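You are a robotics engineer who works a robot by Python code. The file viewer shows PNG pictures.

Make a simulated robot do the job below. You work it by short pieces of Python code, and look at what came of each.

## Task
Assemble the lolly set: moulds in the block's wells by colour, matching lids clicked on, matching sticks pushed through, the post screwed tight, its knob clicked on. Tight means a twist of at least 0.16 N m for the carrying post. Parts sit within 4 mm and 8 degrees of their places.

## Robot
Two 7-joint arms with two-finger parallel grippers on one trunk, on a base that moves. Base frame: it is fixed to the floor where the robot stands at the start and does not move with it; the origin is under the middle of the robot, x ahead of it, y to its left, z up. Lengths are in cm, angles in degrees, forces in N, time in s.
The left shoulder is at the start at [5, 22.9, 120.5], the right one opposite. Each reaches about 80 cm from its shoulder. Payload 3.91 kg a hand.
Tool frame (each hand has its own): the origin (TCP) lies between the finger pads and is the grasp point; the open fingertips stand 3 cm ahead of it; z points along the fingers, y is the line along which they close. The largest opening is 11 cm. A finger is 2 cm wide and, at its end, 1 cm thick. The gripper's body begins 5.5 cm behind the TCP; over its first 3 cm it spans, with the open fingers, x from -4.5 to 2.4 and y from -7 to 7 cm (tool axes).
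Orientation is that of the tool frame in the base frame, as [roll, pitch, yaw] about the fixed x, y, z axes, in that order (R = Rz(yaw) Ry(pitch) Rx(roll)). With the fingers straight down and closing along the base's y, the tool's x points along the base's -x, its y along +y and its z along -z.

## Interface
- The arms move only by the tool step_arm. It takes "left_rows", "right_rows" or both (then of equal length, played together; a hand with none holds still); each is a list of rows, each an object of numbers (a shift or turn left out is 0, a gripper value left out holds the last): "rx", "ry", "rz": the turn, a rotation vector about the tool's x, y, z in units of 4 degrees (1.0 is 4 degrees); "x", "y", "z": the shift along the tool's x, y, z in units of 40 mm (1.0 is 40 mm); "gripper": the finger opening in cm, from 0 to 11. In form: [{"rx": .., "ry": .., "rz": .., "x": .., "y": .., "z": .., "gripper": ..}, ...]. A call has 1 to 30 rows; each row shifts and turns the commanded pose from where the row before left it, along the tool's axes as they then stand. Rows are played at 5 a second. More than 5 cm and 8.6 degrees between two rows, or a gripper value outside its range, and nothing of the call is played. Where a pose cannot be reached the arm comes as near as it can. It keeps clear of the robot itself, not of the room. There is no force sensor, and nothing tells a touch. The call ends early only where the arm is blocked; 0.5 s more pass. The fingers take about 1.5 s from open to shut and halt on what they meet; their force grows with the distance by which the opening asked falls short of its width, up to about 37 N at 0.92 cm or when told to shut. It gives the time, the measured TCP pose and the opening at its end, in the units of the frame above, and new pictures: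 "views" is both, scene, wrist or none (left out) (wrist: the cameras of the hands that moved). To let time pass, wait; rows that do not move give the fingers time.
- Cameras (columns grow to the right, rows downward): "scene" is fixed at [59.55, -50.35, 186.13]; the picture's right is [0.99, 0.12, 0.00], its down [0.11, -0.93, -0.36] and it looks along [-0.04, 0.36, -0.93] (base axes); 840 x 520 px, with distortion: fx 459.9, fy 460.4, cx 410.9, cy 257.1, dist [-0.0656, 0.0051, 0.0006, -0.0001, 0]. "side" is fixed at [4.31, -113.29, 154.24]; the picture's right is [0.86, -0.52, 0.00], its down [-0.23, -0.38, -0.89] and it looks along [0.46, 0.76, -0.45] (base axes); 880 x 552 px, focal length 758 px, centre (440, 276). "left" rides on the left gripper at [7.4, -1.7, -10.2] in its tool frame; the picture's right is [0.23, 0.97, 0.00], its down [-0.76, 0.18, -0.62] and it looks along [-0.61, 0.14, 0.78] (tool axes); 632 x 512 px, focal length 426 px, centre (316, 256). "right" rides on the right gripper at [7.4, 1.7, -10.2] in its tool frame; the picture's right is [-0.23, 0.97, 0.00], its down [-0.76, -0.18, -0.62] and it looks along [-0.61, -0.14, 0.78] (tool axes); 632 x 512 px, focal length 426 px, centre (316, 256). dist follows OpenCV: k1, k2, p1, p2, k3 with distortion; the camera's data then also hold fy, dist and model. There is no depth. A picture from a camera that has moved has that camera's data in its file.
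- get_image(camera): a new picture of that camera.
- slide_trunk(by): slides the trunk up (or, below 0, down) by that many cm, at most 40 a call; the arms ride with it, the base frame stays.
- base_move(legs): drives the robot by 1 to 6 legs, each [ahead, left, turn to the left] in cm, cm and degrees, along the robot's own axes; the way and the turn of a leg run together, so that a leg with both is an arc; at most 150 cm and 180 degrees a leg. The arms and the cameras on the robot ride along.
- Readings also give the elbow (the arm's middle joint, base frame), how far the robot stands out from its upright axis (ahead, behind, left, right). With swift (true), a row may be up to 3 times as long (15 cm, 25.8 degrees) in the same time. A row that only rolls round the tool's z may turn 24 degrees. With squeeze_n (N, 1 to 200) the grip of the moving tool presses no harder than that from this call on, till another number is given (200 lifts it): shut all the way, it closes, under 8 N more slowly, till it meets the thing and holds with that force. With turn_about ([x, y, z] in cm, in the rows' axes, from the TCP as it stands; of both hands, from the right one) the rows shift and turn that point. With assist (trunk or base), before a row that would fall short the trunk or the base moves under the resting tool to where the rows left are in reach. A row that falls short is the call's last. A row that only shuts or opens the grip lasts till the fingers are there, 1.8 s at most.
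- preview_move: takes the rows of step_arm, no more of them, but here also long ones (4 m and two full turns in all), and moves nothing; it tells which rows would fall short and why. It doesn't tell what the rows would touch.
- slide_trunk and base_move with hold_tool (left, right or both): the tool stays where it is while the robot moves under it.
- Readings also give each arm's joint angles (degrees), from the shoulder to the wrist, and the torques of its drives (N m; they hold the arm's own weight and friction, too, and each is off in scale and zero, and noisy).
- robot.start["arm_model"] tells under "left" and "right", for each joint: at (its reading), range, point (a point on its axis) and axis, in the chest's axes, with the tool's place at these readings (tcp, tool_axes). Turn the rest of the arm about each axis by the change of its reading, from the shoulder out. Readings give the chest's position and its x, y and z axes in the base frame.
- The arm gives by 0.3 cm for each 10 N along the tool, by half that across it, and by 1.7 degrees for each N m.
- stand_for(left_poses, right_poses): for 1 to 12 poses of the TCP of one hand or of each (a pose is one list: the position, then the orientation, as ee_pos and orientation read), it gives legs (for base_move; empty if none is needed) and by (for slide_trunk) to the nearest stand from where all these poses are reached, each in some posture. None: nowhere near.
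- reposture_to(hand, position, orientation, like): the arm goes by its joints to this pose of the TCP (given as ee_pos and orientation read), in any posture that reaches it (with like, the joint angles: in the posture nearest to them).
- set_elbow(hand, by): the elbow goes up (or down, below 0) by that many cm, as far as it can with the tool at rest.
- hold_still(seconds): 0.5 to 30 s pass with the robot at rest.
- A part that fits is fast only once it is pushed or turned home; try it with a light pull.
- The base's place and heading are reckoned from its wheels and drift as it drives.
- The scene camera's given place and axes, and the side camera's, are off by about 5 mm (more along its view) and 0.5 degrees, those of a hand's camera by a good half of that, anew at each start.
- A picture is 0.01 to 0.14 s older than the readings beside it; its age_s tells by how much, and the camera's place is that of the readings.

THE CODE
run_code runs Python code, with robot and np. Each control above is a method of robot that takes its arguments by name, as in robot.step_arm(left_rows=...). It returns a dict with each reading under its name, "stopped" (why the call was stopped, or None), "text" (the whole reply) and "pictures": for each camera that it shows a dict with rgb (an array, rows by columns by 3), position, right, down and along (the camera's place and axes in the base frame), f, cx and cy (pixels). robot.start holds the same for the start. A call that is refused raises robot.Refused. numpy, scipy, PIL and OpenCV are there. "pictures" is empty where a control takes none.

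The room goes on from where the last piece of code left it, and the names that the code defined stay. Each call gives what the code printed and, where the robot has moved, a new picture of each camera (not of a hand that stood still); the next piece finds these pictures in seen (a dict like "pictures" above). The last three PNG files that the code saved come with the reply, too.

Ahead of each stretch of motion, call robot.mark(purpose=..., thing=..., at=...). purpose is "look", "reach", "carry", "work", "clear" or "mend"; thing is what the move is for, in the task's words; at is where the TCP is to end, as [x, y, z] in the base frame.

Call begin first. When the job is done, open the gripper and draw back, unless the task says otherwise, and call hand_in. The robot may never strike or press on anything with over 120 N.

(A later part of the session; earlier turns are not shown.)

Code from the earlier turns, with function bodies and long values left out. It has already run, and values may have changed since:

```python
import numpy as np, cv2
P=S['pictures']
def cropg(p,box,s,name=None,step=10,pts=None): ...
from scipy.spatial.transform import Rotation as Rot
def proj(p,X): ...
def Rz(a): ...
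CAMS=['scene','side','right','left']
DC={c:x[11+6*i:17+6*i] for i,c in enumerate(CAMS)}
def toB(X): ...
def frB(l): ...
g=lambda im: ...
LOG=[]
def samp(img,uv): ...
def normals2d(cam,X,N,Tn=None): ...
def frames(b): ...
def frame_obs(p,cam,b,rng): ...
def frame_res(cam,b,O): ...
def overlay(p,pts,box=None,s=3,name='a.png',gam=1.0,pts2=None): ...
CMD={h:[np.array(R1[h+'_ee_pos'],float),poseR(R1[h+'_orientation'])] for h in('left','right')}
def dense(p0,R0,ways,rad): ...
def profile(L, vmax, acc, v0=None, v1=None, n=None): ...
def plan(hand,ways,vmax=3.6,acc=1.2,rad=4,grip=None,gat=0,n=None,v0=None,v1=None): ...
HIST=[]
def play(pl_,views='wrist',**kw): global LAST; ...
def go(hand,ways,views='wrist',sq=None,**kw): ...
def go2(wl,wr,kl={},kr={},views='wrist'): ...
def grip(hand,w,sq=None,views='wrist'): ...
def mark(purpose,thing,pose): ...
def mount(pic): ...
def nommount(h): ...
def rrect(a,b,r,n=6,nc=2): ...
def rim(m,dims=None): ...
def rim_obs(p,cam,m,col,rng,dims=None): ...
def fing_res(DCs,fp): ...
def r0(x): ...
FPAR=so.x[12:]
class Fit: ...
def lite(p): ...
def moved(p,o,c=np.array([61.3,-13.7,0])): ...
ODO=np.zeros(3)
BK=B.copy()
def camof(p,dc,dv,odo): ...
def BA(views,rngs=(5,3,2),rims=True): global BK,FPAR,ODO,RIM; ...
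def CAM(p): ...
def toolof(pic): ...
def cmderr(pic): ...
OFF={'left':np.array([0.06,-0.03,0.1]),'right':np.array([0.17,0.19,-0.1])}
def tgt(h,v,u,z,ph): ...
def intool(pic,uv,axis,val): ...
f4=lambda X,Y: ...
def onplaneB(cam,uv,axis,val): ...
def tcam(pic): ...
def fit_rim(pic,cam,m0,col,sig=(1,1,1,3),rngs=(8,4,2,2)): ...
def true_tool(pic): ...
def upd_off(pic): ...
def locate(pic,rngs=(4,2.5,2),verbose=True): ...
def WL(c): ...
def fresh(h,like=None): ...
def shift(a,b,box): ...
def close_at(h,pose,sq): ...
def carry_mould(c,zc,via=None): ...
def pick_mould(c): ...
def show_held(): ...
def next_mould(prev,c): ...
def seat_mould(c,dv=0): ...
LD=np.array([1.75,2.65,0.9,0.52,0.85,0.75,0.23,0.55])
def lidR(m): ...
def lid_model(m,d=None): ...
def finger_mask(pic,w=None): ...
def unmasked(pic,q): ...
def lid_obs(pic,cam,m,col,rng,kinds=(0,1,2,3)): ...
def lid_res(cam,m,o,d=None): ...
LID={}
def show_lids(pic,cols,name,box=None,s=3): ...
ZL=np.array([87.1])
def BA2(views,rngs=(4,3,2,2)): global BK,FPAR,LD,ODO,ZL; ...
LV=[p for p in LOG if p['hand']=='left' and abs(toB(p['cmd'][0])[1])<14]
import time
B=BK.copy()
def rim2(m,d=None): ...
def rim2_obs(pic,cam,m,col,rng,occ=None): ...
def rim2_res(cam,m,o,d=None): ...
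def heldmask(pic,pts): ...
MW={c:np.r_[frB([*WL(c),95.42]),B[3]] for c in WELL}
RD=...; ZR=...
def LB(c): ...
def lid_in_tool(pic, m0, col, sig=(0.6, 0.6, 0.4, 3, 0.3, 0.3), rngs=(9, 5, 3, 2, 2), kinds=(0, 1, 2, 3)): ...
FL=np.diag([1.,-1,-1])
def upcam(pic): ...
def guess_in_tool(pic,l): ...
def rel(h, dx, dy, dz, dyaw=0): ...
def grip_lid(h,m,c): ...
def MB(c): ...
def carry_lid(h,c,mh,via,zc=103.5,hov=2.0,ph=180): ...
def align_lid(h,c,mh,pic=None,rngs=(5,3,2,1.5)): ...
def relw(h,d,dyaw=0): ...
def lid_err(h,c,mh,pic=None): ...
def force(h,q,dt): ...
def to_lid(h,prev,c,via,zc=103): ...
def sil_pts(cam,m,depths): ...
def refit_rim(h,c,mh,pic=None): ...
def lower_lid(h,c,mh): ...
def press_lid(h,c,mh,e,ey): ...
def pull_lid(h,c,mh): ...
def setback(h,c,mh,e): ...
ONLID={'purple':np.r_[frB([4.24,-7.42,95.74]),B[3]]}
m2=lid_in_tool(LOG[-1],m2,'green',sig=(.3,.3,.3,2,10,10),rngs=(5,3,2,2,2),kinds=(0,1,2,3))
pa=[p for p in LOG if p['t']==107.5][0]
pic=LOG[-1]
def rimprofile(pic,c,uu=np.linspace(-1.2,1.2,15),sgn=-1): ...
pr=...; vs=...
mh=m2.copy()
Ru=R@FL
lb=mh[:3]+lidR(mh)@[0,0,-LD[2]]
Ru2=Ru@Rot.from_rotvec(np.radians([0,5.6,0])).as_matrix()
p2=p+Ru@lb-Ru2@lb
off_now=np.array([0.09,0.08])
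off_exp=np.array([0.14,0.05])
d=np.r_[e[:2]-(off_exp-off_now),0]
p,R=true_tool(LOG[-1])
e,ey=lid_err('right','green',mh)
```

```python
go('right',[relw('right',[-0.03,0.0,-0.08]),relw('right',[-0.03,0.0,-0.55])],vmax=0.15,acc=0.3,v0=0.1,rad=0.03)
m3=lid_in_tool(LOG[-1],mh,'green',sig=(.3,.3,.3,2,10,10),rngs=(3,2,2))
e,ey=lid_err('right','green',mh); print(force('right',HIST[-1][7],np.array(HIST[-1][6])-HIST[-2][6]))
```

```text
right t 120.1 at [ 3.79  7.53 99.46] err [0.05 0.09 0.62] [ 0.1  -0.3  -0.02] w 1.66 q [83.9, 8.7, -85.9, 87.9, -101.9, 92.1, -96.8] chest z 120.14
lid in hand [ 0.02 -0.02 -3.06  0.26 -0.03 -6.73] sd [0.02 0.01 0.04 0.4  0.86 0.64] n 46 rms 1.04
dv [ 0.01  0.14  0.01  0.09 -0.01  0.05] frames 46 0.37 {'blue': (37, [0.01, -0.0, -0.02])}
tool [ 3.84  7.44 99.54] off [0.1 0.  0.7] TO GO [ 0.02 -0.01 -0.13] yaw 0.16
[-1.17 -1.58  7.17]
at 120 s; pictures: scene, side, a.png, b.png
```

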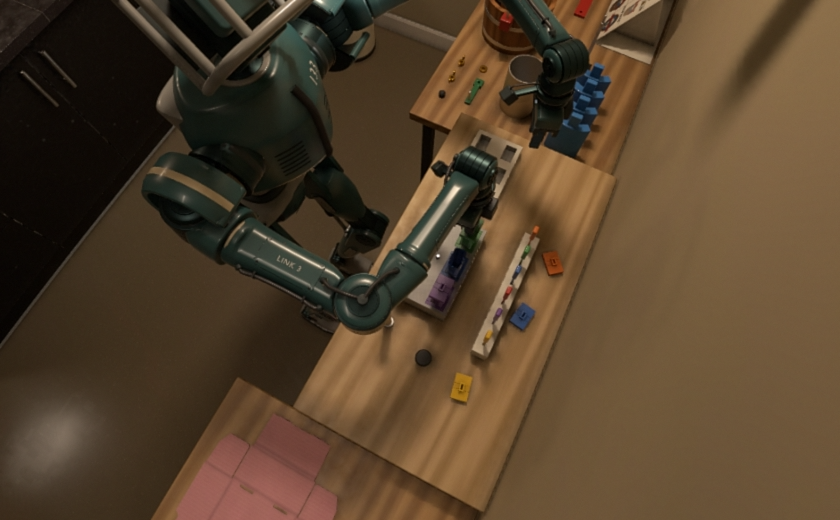

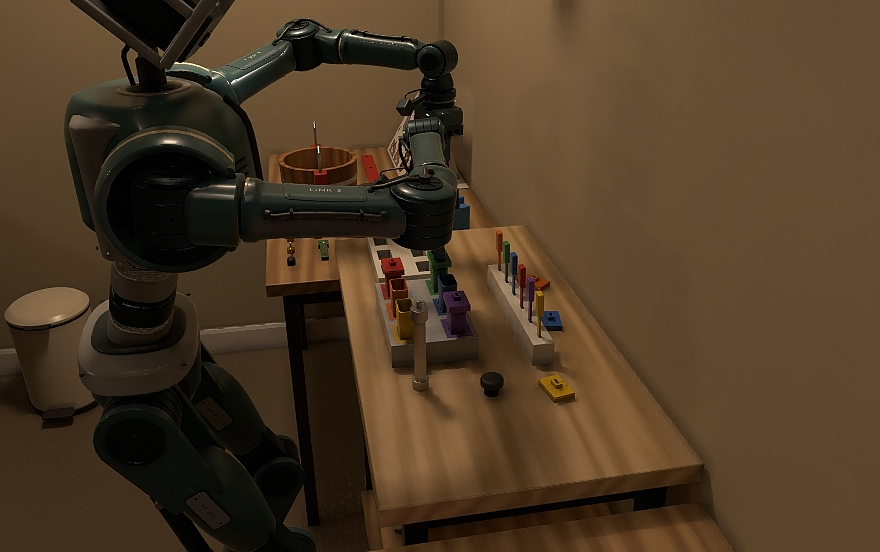

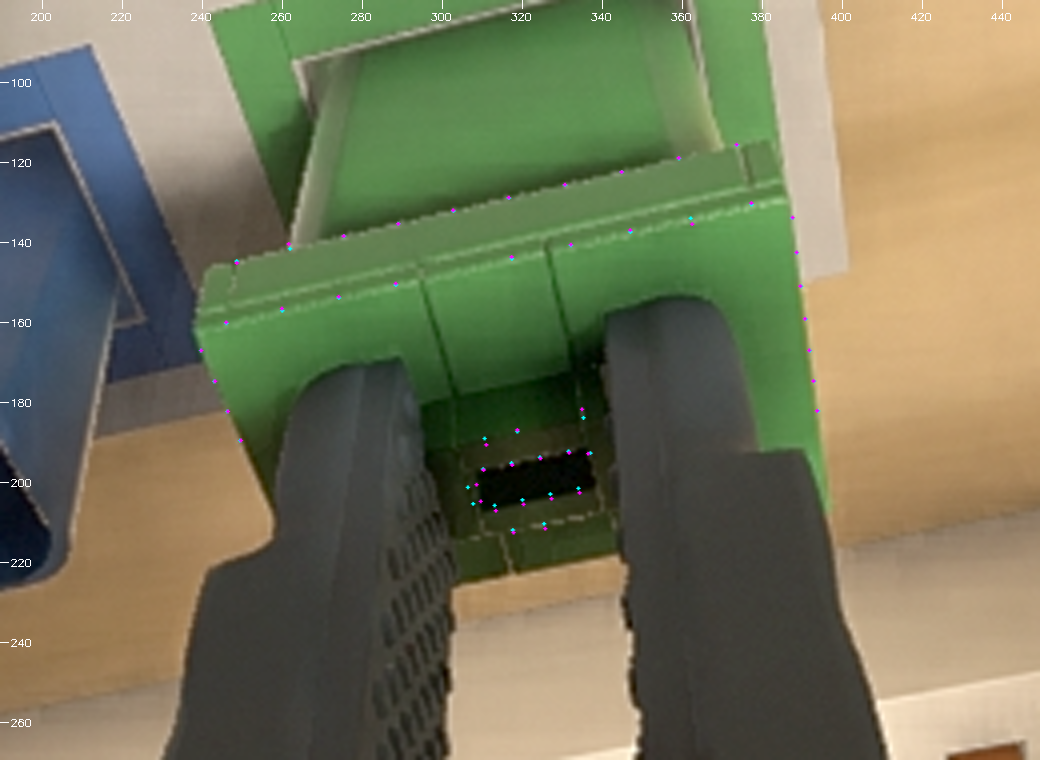

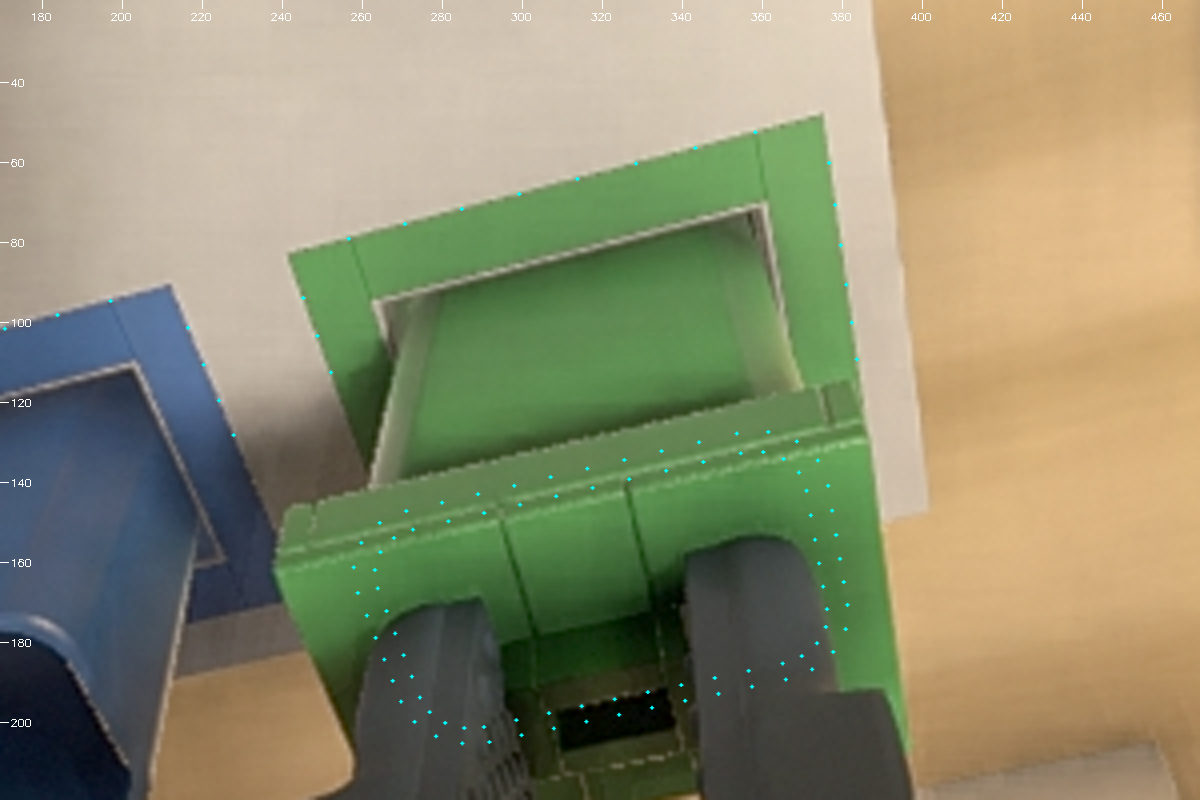

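```python
def occ_of(p):
    if 'occ' in p: return p['occ']
    if p['hand']=='left' and 4.3<p['w']<4.7: o=heldmask(p,[(x,y,z) for x in(-1.5,1.5) for y in(-2.3,2.3) for z in(0.7,9.5)])
    elif p['hand'] in('left','right') and p['w']<2: o=heldmask(p,[(x,y,z) for x in(-1.95,1.95) for y in(-2.75,2.75) for z in(2.9,4.3)])
    else: o=np.zeros((600,900),np.uint8)
    p['occ']=o; return o
def filt(p,q): 
    o=occ_of(p); i=np.clip(np.round(q).astype(int),0,[o.shape[1]-1,o.shape[0]-1]); return o[i[:,1],i[:,0]]==0
RIMT={'orange':(17,999),'blue':(27.5,999),'red':(37,96.5),'purple':(47.5,79),'yellow':(60,999),'green':(71,113.5)}
LIDT={'purple':(0,73.7),'red':(0,90.4),'green':(0,106.9),'yellow':(0,999),'blue':(0,999),'orange':(0,999)}
SEAT={'purple':(87,999),'red':(103,999)}
SL={c:ONLID[c].copy() for c in SEAT}
def BA3(views,rngs=(2.5,2,1.5)):
    global BK,ODO,FPAR,LD,ZL,ZR,RD,ZS
    for rng in rngs:
        F=Fit(); F.add('b',BK,[2,2,2,2,1,1,1,1,.01,.01,.01]); F.add('odo',ODO,[.6,.6,.5],np.zeros(3)); F.add('fp',FPAR,[.1,.1,.05],[1,0,3]); F.add('ld',LD,[.1]*8); F.add('zl',ZL,[1.]); F.add('zr',ZR,[1.]);F.add('rd',RD,[.05,.05,.05,.03]);F.add('zs',ZS,[1.])
        for c in CAMS: F.add(c,DC[c],np.array([.35,.35,.5,.35,.35,.35])*(1 if c in('scene','side') else .65),np.zeros(6))
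        for c in LID: F.add('l'+c,LID[c][[0,1,3]],[1,1,3]); F.add('m'+c,MW0[c][[0,1,3]],[.3,.3,1])
        for c in SL: F.add('s'+c,SL[c][[0,1,3]],[.3,.3,1])
        F.term(['left','right','fp'],lambda a,b,c:fing_res({'left':a,'right':b},c)/0.5); cnt={}
        for i,p in enumerate(views):
            h=p['hand']; vn='v%d'%i; hand=h in('left','right'); t=p.get('t',0); k=p.get('k',1.)
            F.add(vn,p.get('dv',np.zeros(6)),np.array([.07,.07,.07,.06,.06,.06])*k if hand else [1e-3]*6,np.zeros(6))
            cam=camof(p,DC[h],F.v[vn],ODO); O=frame_obs(p,cam,BK,2)
            O=[(c,i_[ok],q[ok],n[ok]) for c,i_,q,n in O for ok in [filt(p,q)] if ok.sum()>2]
            F.term([h,vn,'odo','b'],lambda dc,dv,o,b,p=p,O=O:frame_res(camof(p,dc,dv,o),b,O)/0.6)
            for c in LID:
                if (c in p.get('lids',[]) if not hand else LIDT[c][0]<=t<=LIDT[c][1] and c!='blue'):
                    o=lid_obs(p,cam,LID[c],c,rng if hand else 1.5,(0,1,2,3) if hand else (0,1))
                    if o:
                        ok=filt(p,o[1]); o=[a[ok] for a in o]
                        if ok.sum()>=14: cnt['l'+c]=cnt.get('l'+c,0)+1; F.term([h,vn,'odo','l'+c,'zl','ld'],lambda dc,dv,od,l,z,d,p=p,o=o:lid_res(camof(p,dc,dv,od),np.r_[l[:2],z,l[2]],o,d)*(.8 if p['hand'] in('left','right') else .5))
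                if hand and RIMT[c][0]<=t<=RIMT[c][1]:
                    o=rim2_obs(p,cam,MW0[c],c,rng,occ_of(p))
                    if o and len(o[0])>=24: cnt['m'+c]=cnt.get('m'+c,0)+1; F.term([h,vn,'m'+c,'zr','rd'],lambda dc,dv,l,z,d,p=p,o=o:rim2_res(camof(p,dc,dv,None),np.r_[l[:2],z,l[2]],o,d)*.7)
                if hand and c in SEAT and SEAT[c][0]<=t<=SEAT[c][1]:
                    o=lid_obs(p,cam,SL[c],c,rng+1 if rng>2 else rng)
                    if o:
                        ok=filt(p,o[1]); o=[a[ok] for a in o]
                        if ok.sum()>=20: cnt['s'+c]=cnt.get('s'+c,0)+1; F.term([h,vn,'s'+c,'zs','ld'],lambda dc,dv,l,z,d,p=p,o=o:lid_res(camof(p,dc,dv,None),np.r_[l[:2],z,l[2]],o,d)*.7)
        F.solve(2)
        BK=F.v['b'];ODO=F.v['odo'];FPAR=F.v['fp'];LD=F.v['ld'];ZL=F.v['zl'];ZR=F.v['zr'];RD=F.v['rd'];ZS=F.v['zs']
        for c in CAMS: DC[c]=F.v[c]
        for c in LID: l=F.v['l'+c]; LID[c]=np.r_[l[:2],ZL,l[2]]; l=F.v['m'+c]; MW0[c]=np.r_[l[:2],ZR,l[2]]
        for c in SL: l=F.v['s'+c]; SL[c]=np.r_[l[:2],ZS,l[2]]
        for i,p in enumerate(views): p['dv']=F.v['v%d'%i]
    print(cnt,'rms',np.sqrt(np.mean(np.concatenate(F.rs)**2)));print('block',BK,F.sd['b'][:6],toB(BK[:3]));print('odo',ODO,'fp',FPAR,'ld',LD,F.sd['ld'],'zl',ZL,F.sd['zl'],'zr',ZR,'rd',RD,'zs',ZS)
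    for c in CAMS: print(c,DC[c],F.sd[c])
    return F
ZS=np.array([95.72]); MW0={c:MW[c].copy() for c in MW}; MW0['green'][:3]=frB([4.225,7.44,95.36]); DCold={k:v.copy() for k,v in DC.items()}
RV=[p for p in LOG if p['hand']=='right' and p['t']>70]
for p in RV: p['k']=1.5 if p['t']>78 else 1
t0=time.time(); np.set_printoptions(precision=3)
F=BA3([P[c] for c in CAMS]+[LOG[1],LOG[2],LOG[3],pr]+LV+RV); print(time.time()-t0)
print('mean dv right',np.mean([p['dv'] for p in RV],0),'left',np.mean([p['dv'] for p in LV],0))
```

```text
Traceback (most recent call last):
  File "code58", line 55, in <module>
    F=BA3([P[c] for c in CAMS]+[LOG[1],LOG[2],LOG[3],pr]+LV+RV); print(time.time()-t0)
  File "code58", line 23, in BA3
    h=p['hand']; vn='v%d'%i; hand=h in('left','right'); t=p.get('t',0); k=p.get('k',1.)
      ~^^^^^^^^
IndexError: only integers, slices (`:`), ellipsis (`...`), numpy.newaxis (`None`) and integer or boolean arrays are valid indices
at 120 s; pictures: none, as the robot has not moved
```

```python
t0=time.time()
F=BA3([P[c] for c in CAMS]+[LOG[1],LOG[2],LOG[3]]+LV+RV); print(time.time()-t0)
print('mean dv right',np.mean([p['dv'] for p in RV],0),'left',np.mean([p['dv'] for p in LV],0))
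print('sd dv right',np.std([p['dv'] for p in RV],0))
for p in RV: print(p['t'],p['dv'])
```

```text
{'lpurple': 6, 'lred': 8, 'lgreen': 9, 'lyellow': 19, 'lblue': 1, 'lorange': 2, 'morange': 9, 'mblue': 17, 'myellow': 1, 'spurple': 7} rms 0.3835230913166718
block [ 61.195 -13.416  90.262 -20.022   4.19    7.484   2.14    3.038   7.125  11.109   4.135] [0.023 0.017 0.064 0.044 0.005 0.007] [-0.011 -0.001 90.262]
odo [-0.191  0.301  0.281] fp [0.973 0.088 3.022] ld [1.727 2.633 1.034 0.532 0.867 0.797 0.215 0.571] [0.003 0.004 0.005 0.006 0.006 0.006 0.006 0.005] zl [87.134] [0.067] zr [95.28] rd [1.188 2.085 0.517 0.211] zs [95.66]
scene [-0.117  0.272  0.113  0.275 -0.125  0.103] [0.26  0.276 0.123 0.153 0.146 0.09 ]
side [ 0.143  0.167 -0.255 -0.071  0.007 -0.199] [0.212 0.212 0.182 0.091 0.094 0.085]
right [-0.083  0.095 -0.636  0.185  0.436 -0.067] [0.014 0.033 0.053 0.044 0.042 0.039]
left [ 0.441  0.225 -0.15  -0.099  0.212  0.324] [0.013 0.033 0.053 0.043 0.039 0.038]
18.592967748641968
mean dv right [ 0.01   0.044  0.001  0.009 -0.002  0.005] left [ 0.008 -0.049  0.004 -0.01   0.002 -0.001]
sd dv right [0.044 0.072 0.067 0.031 0.034 0.043]
73.6 [ 0.036 -0.04  -0.031 -0.008 -0.023 -0.008]
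74.2 [-0.021  0.038  0.006  0.007  0.007 -0.006]
78.5 [ 0.04   0.088  0.091 -0.022 -0.009  0.061]
79.5 [ 0.034  0.117  0.006  0.033 -0.079  0.07 ]
80.8 [ 0.005  0.07   0.031 -0.004 -0.04  -0.036]
82.0 [ 0.08   0.102 -0.021  0.02  -0.005 -0.02 ]
83.1 [-0.011 -0.076  0.047  0.019  0.038  0.002]
84.2 [ 0.01  -0.01  -0.015  0.031 -0.03   0.035]
85.6 [ 0.095 -0.074  0.08  -0.048 -0.008 -0.051]
90.3 [ 0.01   0.052 -0.068 -0.012 -0.02  -0.004]
90.9 [ 0.038 -0.044 -0.044 -0.013 -0.006  0.001]
96.0 [-0.039  0.156  0.059  0.029 -0.007  0.069]
97.1 [ 0.035  0.031  0.082 -0.006  0.005  0.057]
98.8 [-0.026  0.154  0.115  0.042  0.043  0.065]
100.2 [ 0.028  0.138  0.063  0.017 -0.    -0.049]
101.4 [ 0.021  0.048  0.071 -0.017  0.059 -0.083]
106.8 [-0.014 -0.046 -0.064 -0.026  0.007  0.007]
107.5 [0. 0. 0. 0. 0. 0.]
112.3 [-0.031  0.127 -0.109  0.003  0.045 -0.031]
113.3 [-0.031  0.094 -0.08  -0.014 -0.019  0.007]
115.0 [-0.006  0.087 -0.139  0.016  0.034 -0.026]
116.9 [-0.119  0.016 -0.104 -0.004  0.058 -0.006]
118.5 [ 0.062 -0.081 -0.     0.002 -0.022 -0.045]
119.2 [ 0.066  0.068  0.036  0.098 -0.018  0.074]
120.1 [-0.005  0.086  0.024  0.075 -0.065  0.031]
at 120 s; pictures: none, as the robot has not moved
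```

```python
Bold=B.copy(); B=BK.copy()
for c in MW:
    if c!='green': MW[c]=MW0[c].copy()
    MW[c][2]=ZR[0]; MW[c][3]=B[3]
for c in MW: print(c,MB(c)[:2]-WL(c))
go('right',[relw('right',[-0.05,0.0,0.7+1.2])],vmax=0.6,acc=0.35)
m2=lid_in_tool(LOG[-1],mh,'green',sig=(.3,.3,.3,2,.3,.5),rngs=(3,2,2),kinds=(0,1,2,3)); mh=m2
e,ey=lid_err('right','green',m2); mm=refit_rim('right','green',m2)
def rimprofile(pic,c,uu=np.linspace(-1.2,1.2,15),sgn=-1):
    cam=CAM(pic); vs=np.arange(0.95,1.65,0.025); base=np.r_[WL(c),ZR[0]]
    return vs,np.array([samp(pic['rgb'].astype(np.float32),proj(cam,frB(base+np.c_[np.full(len(uu),sgn*v),uu,0*uu]))).mean(0) for v in vs])
for t,c in((78.5,'purple'),(96.0,'red'),(112.3,'green'),(116.9,'green'),(LOG[-1]['t'],'green'),(112.3,'blue'),(LOG[-1]['t'],'blue'),(96.0,'orange')):
    vs,pf=rimprofile([p for p in LOG if p['t']==t][0],c); print(t,c,np.round(pf.sum(1)/3).astype(int))
print(vs)
```

```text
yellow [-0.007  0.048]
orange [-0.042  0.03 ]
red [0.036 0.015]
purple [ 0.069 -0.051]
blue [0.014 0.048]
green [-0.036 -0.023]
right t 121.4 at [  3.842   7.494 100.79 ] err [0.14  0.055 0.048] [ 0.197 -0.301 -0.115] w 1.66 q [85.2, 8.6, -85.0, 88.2, -100.7, 93.3, -96.7] chest z 120.16
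lid in hand [-0.023 -0.006 -3.124  0.106 -0.052 -5.844] sd [0.014 0.006 0.031 0.231 0.285 0.4  ] n 42 rms 0.98
dv [ 0.067 -0.05   0.016  0.026 -0.018  0.01 ] frames 52 0.49 {'blue': (39, [0.01, -0.01, -0.01])}
tool [  3.844   7.472 100.905] off [0.142 0.033 0.163] TO GO [-0.032 -0.03  -1.485] yaw 0.43
rim shift [-0.07   0.049 -0.002] yaw -0.2 sd [0.008 0.007 0.01  0.335] [(12, np.float64(1.03)), (22, np.float64(0.32))]
78.5 purple [ 28  29  29  29  29  29  29  34  45  57  67  78  93 102 103 100  93  91  92  93  95  97  97  96  96  95  95  94]
96.0 red [44 39 39 40 41 41 41 42 43 42 43 54 65 72 73 70 66 65 66 69 73 74 74 74 75 75 75 75]
112.3 green [24 24 25 25 25 25 24 28 36 46 55 67 81 87 86 79 72 72 73 76 77 78 78 77 77 77 77 77]
116.9 green [28 29 29 29 29 29 29 28 28 28 32 42 50 56 65 77 83 83 77 71 71 73 75 78 80 80 80 80]
121.4 green [73 40 23 17 18 20 20 20 20 25 35 35 33 41 52 69 77 77 72 69 71 73 77 78 79 80 80 80]
112.3 blue [37 37 37 37 37 36 35 37 46 61 72 77 83 88 84 77 72 68 67 67 68 68 68 68 68 68 69 70]
121.4 blue [27 27 27 27 27 26 26 31 44 66 76 75 76 77 75 70 67 64 63 64 64 64 65 65 65 65 65 65]
96.0 orange [ 48  48  48  49  49  49  48  48  47  47  51  65  87 103 110 116 115 105  96  88  84  83  83  83  83  83  82  82]
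[0.95  0.975 1.    1.025 1.05  1.075 1.1   1.125 1.15  1.175 1.2   1.225 1.25  1.275 1.3   1.325 1.35  1.375 1.4   1.425 1.45  1.475 1.5   1.525 1.55  1.575
 1.6   1.625]
at 121 s; pictures: scene, right, side, b.png, a.png
```

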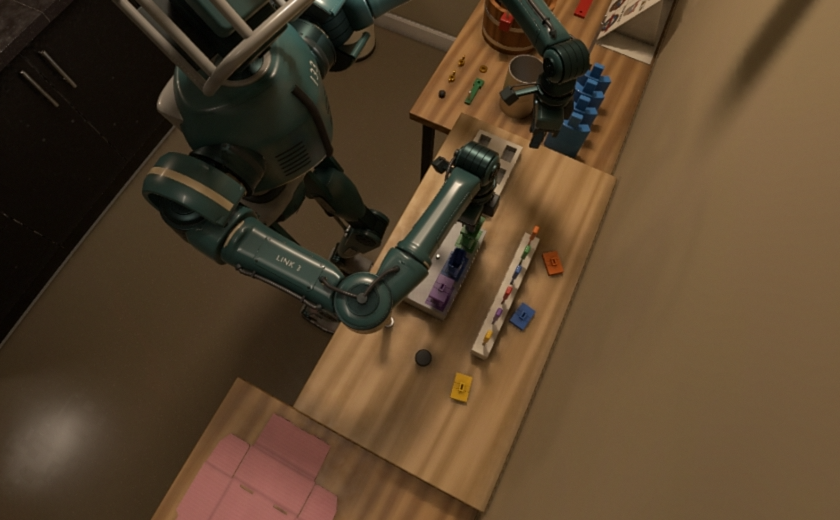

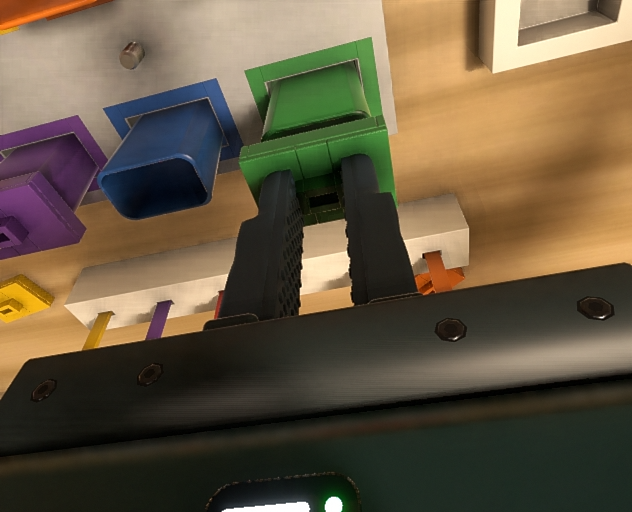

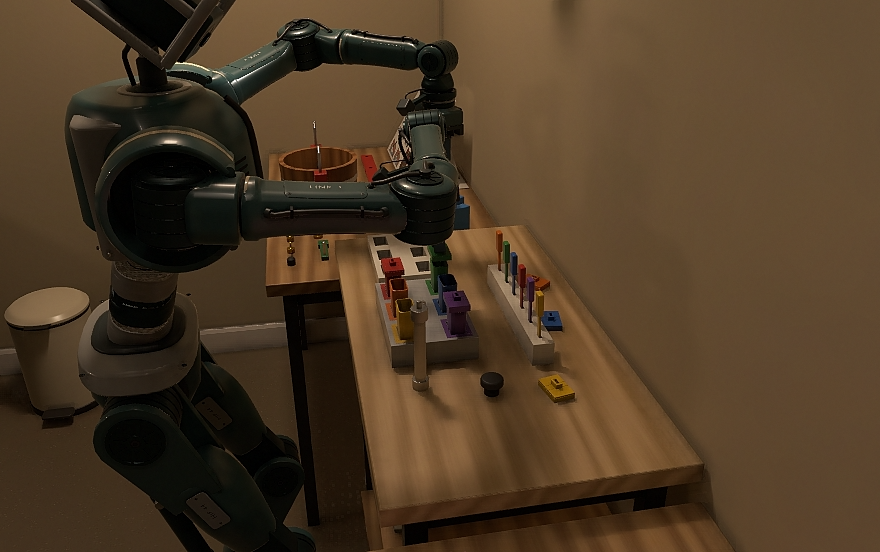

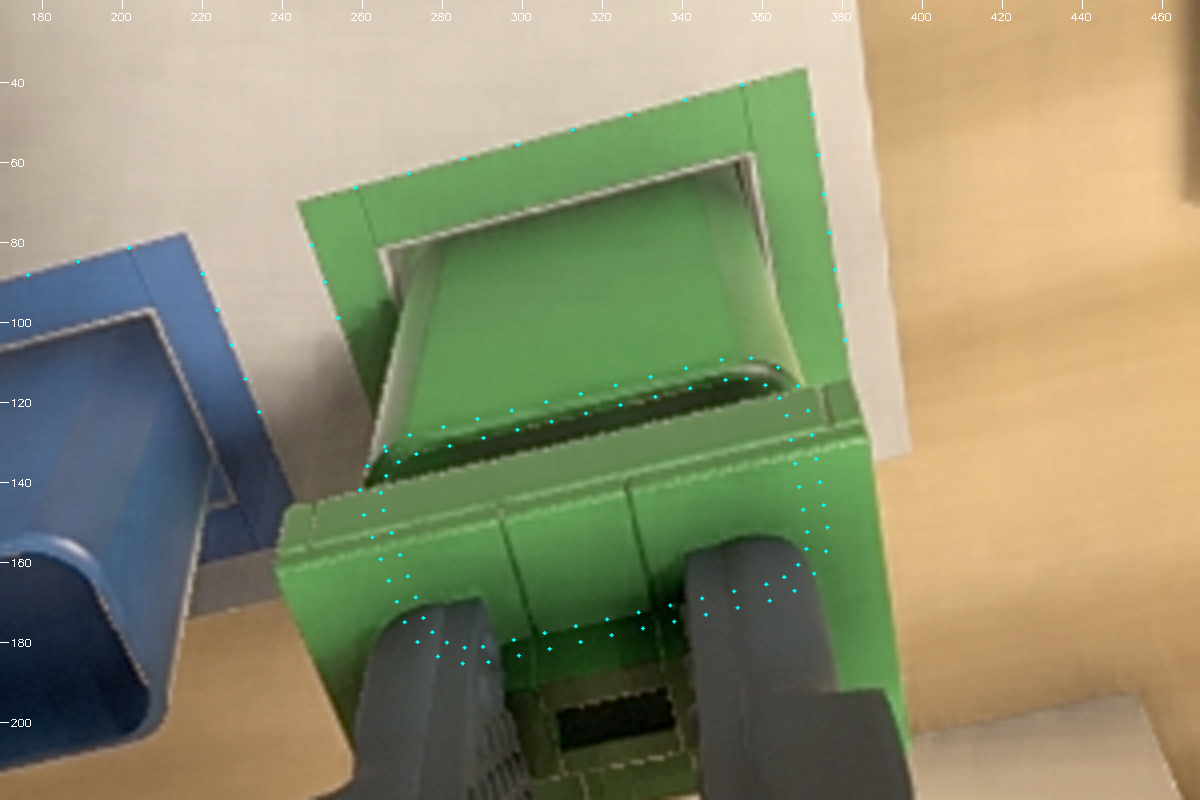

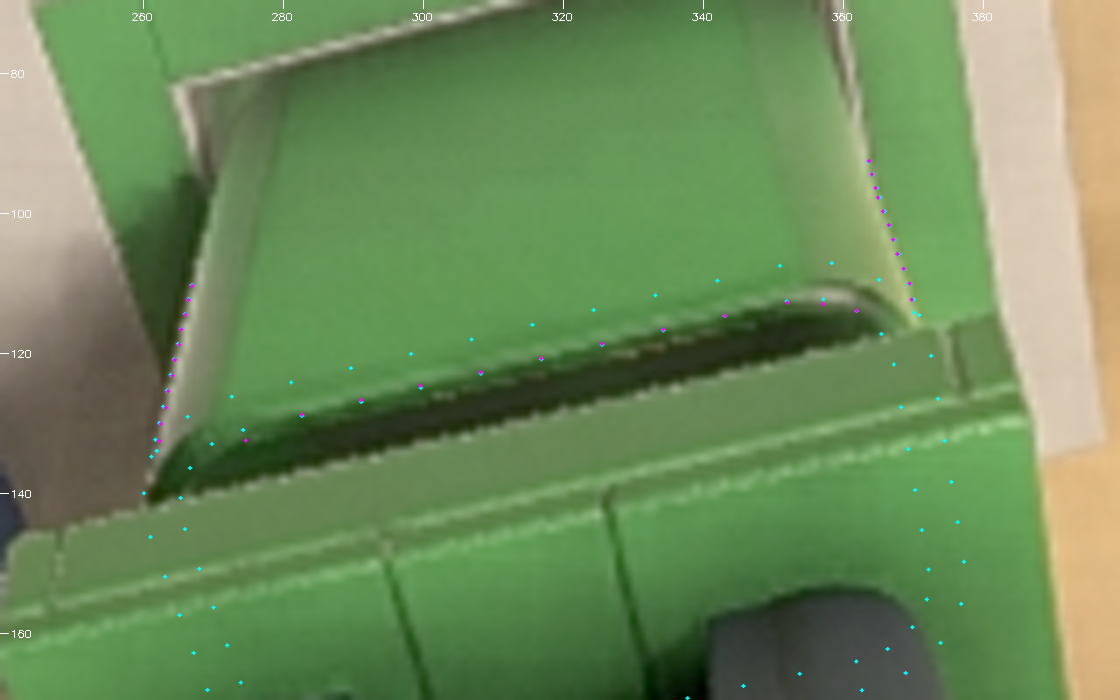

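```python
MW['green'][:3]=frB([4.19-0.045,7.484+0.02,ZR[0]])
e,ey=lid_err('right','green',mh)
d=np.array([e[0]-0.025,e[1],0])
go('right',[relw('right',d+[0,0,-0.5],0.25),relw('right',d+[0,0,e[2]-0.3],0.25)],vmax=0.35,acc=0.3,v1=0.1,rad=0.2)
e,ey=lid_err('right','green',mh); print(force('right',HIST[-1][7],np.array(HIST[-1][6])-HIST[-4][6]))
```

```text
dv [ 0.067 -0.05   0.016  0.026 -0.018  0.01 ] frames 52 0.49 {'blue': (39, [0.01, -0.01, -0.01])}
tool [  3.844   7.472 100.905] off [0.142 0.033 0.163] TO GO [-0.041  0.017 -1.485] yaw 0.43
right t 123.0 at [ 3.98   7.523 98.87 ] err [ 0.344  0.067 -0.087] [ 0.099 -0.4    0.125] w 1.66 q [83.6, 8.6, -86.4, 87.7, -102.2, 91.5, -97.4] chest z 120.16
dv [-0.025 -0.008 -0.014  0.043 -0.001  0.029] frames 45 0.26 {'blue': (38, [0.02, -0.01, -0.02])}
tool [ 3.962  7.499 98.977] off [0.327 0.043 0.021] TO GO [-0.16  -0.007  0.442] yaw -0.04
[ 0.361  0.249 -2.584]
at 123 s; pictures: scene, right, side, b.png
```

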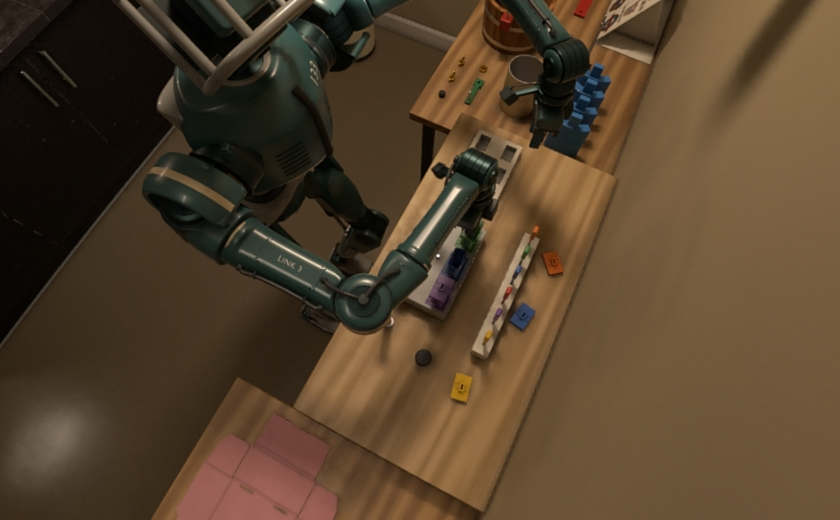

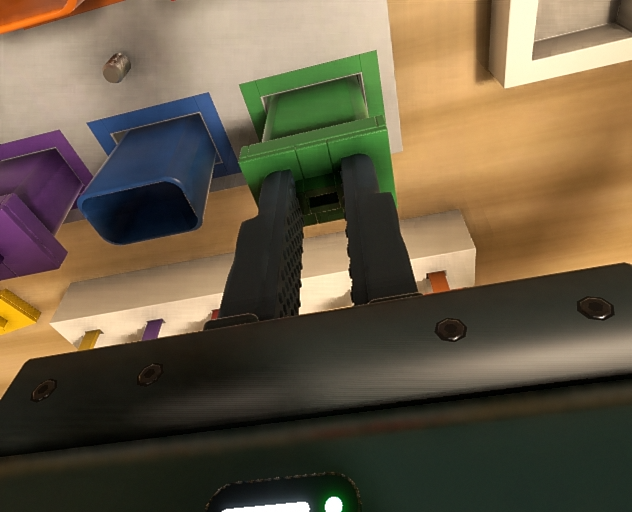

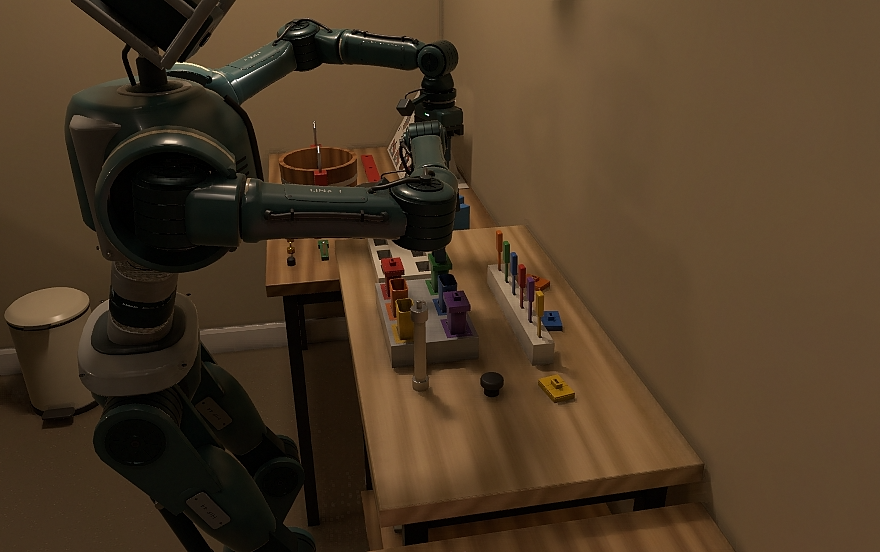

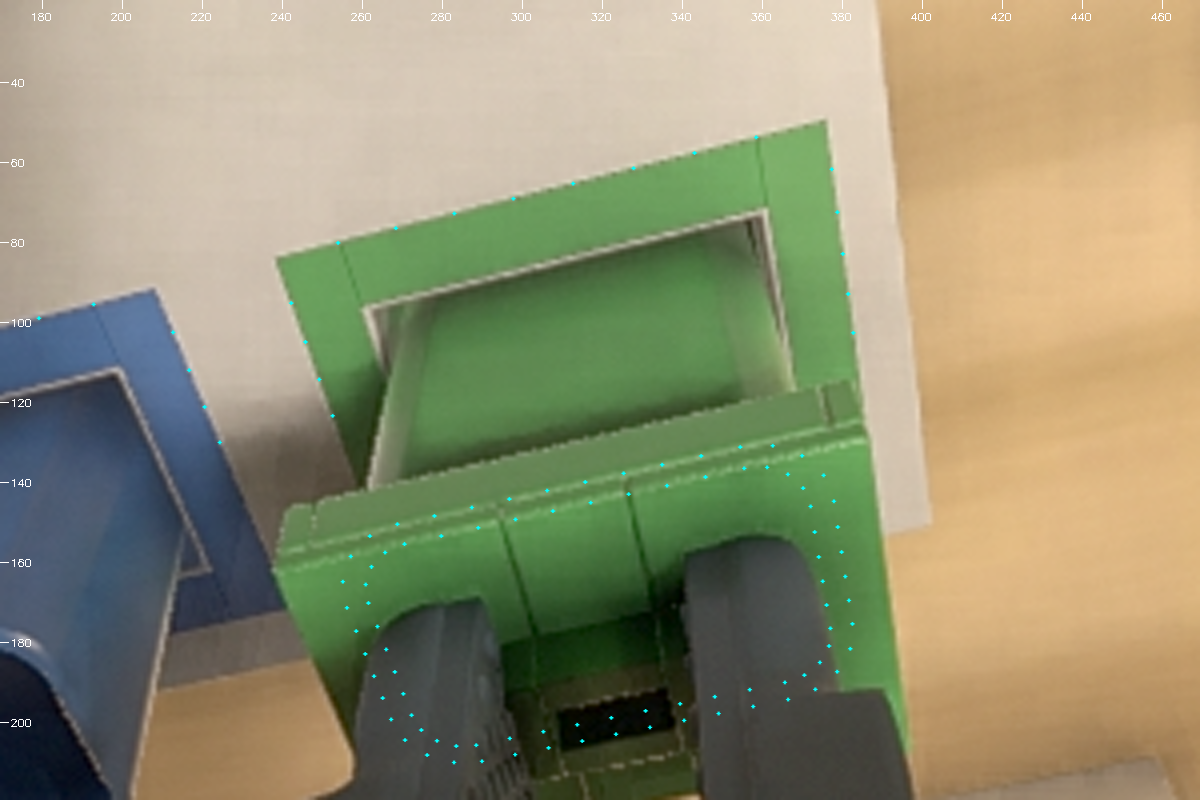

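```python
mark('work','green lid',tgt('right',*MB('green')[:2],98.8,180)); t0=HIST[-1][6]
go('right',[relw('right',[0,0,-1.2])],vmax=0.3,acc=0.3)
print('force',force('right',HIST[-1][7],np.array(HIST[-1][6])-t0)); e,ey=lid_err('right','green',mh)
assert e[2]>0.5
e,ey=pull_lid('right','green',mh)
```

```text
right t 124.3 at [ 3.849  7.327 98.69 ] err [ 0.214 -0.13   0.933] [ 0.099 -0.6    0.026] w 1.66 q [83.3, 8.6, -86.7, 87.9, -102.7, 91.2, -97.1] chest z 120.21
force [-2.926 -3.452 20.573]
dv [ 0.008  0.059  0.052  0.077 -0.019  0.068] frames 48 0.39 {'blue': (38, [0.02, -0.02, -0.02])}
tool [ 3.79   7.512 98.739] off [0.155 0.056 0.982] TO GO [-0.005 -0.026  0.679] yaw -0.0
right t 125.9 at [  4.033   7.436 100.4  ] err [ 0.397 -0.02  -0.139] [ 0.099 -0.3    0.125] w 1.66 q [85.1, 8.8, -85.4, 88.1, -100.8, 92.8, -97.3] chest z 120.15
dv [ 0.039  0.134  0.002  0.077 -0.019  0.032] frames 51 0.26 {'blue': (41, [0.01, -0.01, -0.02])}
tool [  3.952   7.403 100.527] off [ 0.316 -0.054 -0.012] TO GO [-0.145  0.089 -1.107] yaw -0.03
at 126 s; pictures: scene, right, side, b.png, a.png
```

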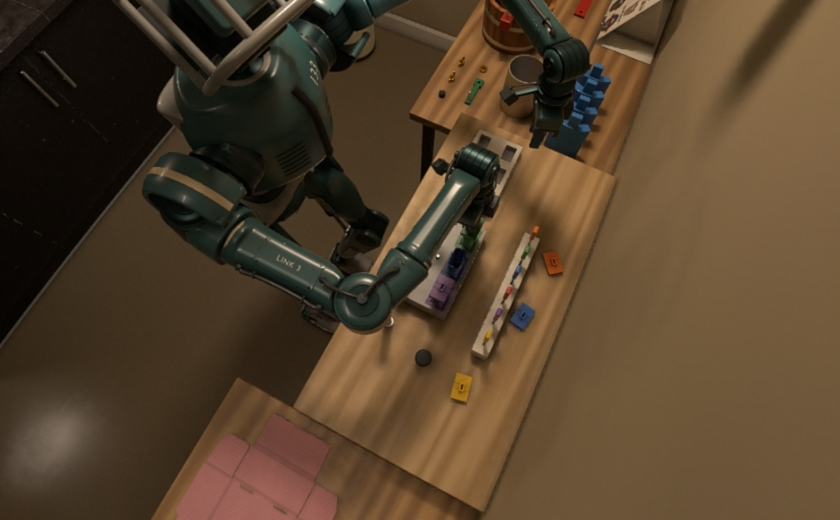

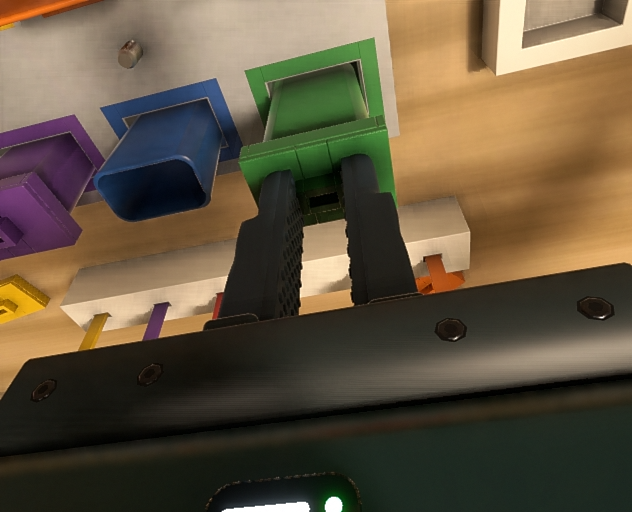

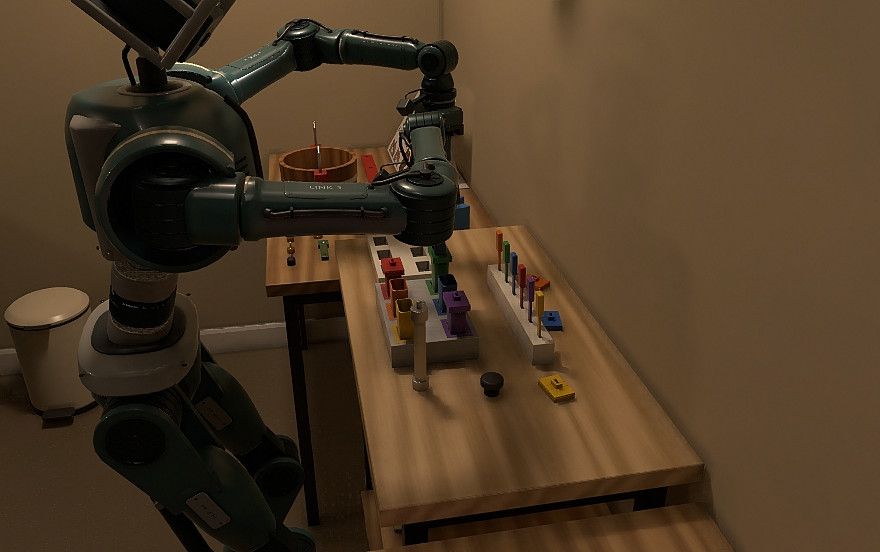

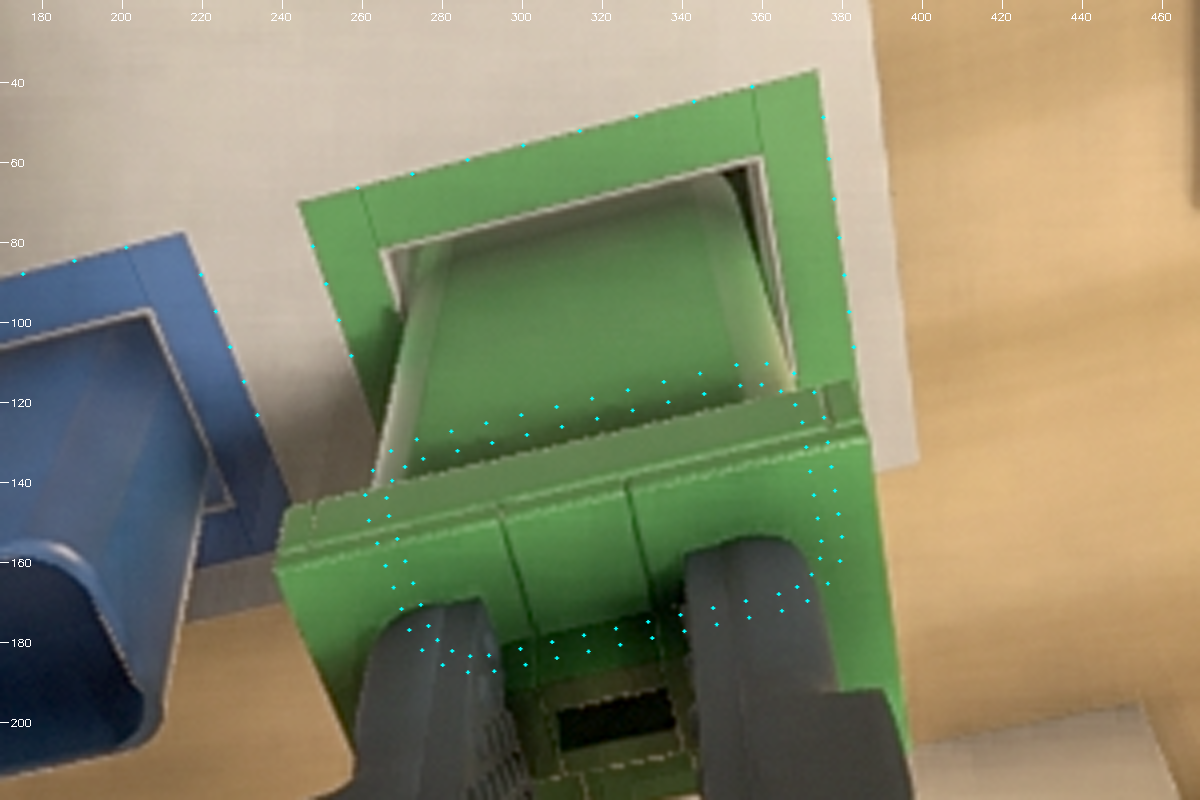

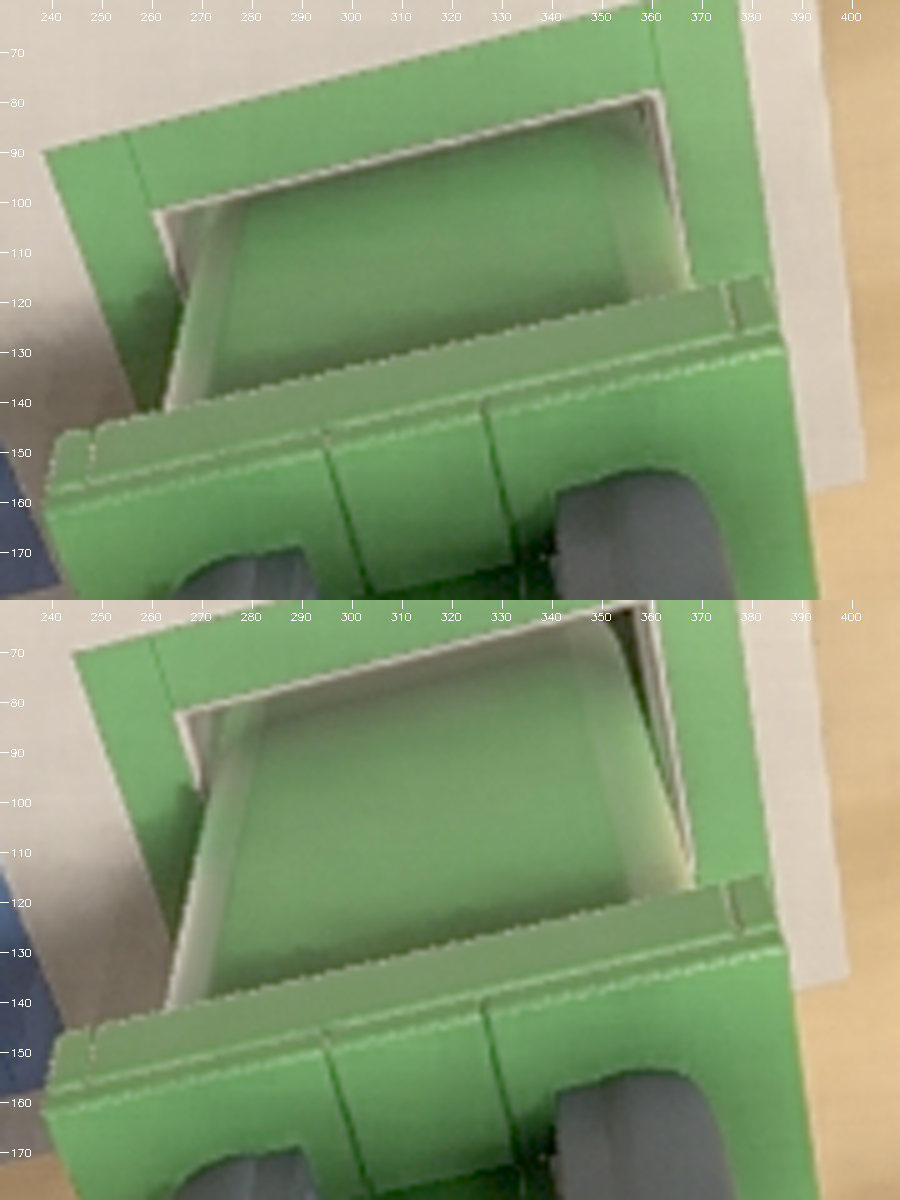

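```python
setback('right','green',mh,e)
OFF['right']=np.array([0.17,0.08,0.0])
def to_lid(h,prev,c,via,zc=103):
    w0=CMD[h][0].copy(); w0[2]=zc
    v,u,z,ph=LB(c); w=tgt(h,v,u,z+3.02+0.5,ph)
    ways=([(w0,CMD[h][1])] if prev else [])+[tgt(h,*x) for x in via]+[tgt(h,v,u,zc,ph),w]
    a=plan(h,ways,vmax=3.4,acc=1.0,rad=3.5); t=robot.preview_move(**{h+'_rows':a[0]})['text']; assert t.startswith('every'),t
    if prev:
        mark('clear',prev+' lid',(w0,)); grip(h,2.8,views='none')
    mark('reach',c+' lid',w); play({h:a})
    pic=LOG[-1]; m0=guess_in_tool(pic,LID[c]); print('guess',m0); return lid_in_tool(pic,m0,c)
print(LB('yellow'))
m=to_lid('right','green','yellow',[],zc=103)
```

```text
right t 127.2 at [ 3.854  7.52  98.81 ] err [0.268 0.031 0.221] [ 0.1   -0.4    0.225] w 1.66 q [83.5, 8.5, -86.8, 87.8, -102.3, 91.2, -97.1] chest z 120.16
dv [ 0.065  0.106 -0.129  0.023  0.005  0.015] frames 18 0.21 {}
tool [ 3.647  7.544 98.725] off [0.062 0.056 0.136] TO GO [ 0.158 -0.051  0.694] yaw -0.04
[ 16.643 -22.45   87.134 190.497]
right t 127.9 at [ 3.78   7.546 98.63 ] err [0.195 0.058 0.041] [ 0.1   -0.4    0.225] w 2.76 q [83.5, 8.4, -86.8, 87.8, -102.3, 91.2, -97.0] chest z 120.16
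right t 132.0 at [ 16.731 -22.591  90.43 ] err [ 0.258 -0.061 -0.224] [ 0.037 -0.197  0.125] w 2.76 q [75.4, 39.1, -85.1, 69.5, -99.1, 82.0, -156.0] chest z 120.15
guess [ 0.083 -0.12  -3.457 -0.025  0.     0.   ]
lid in hand [ 0.155 -0.075 -3.383 -0.24  -0.052  0.096] sd [0.014 0.007 0.028 0.226 0.283 0.221] n 65 rms 0.68
at 132 s; pictures: scene, right, side, b.png, a.png
```

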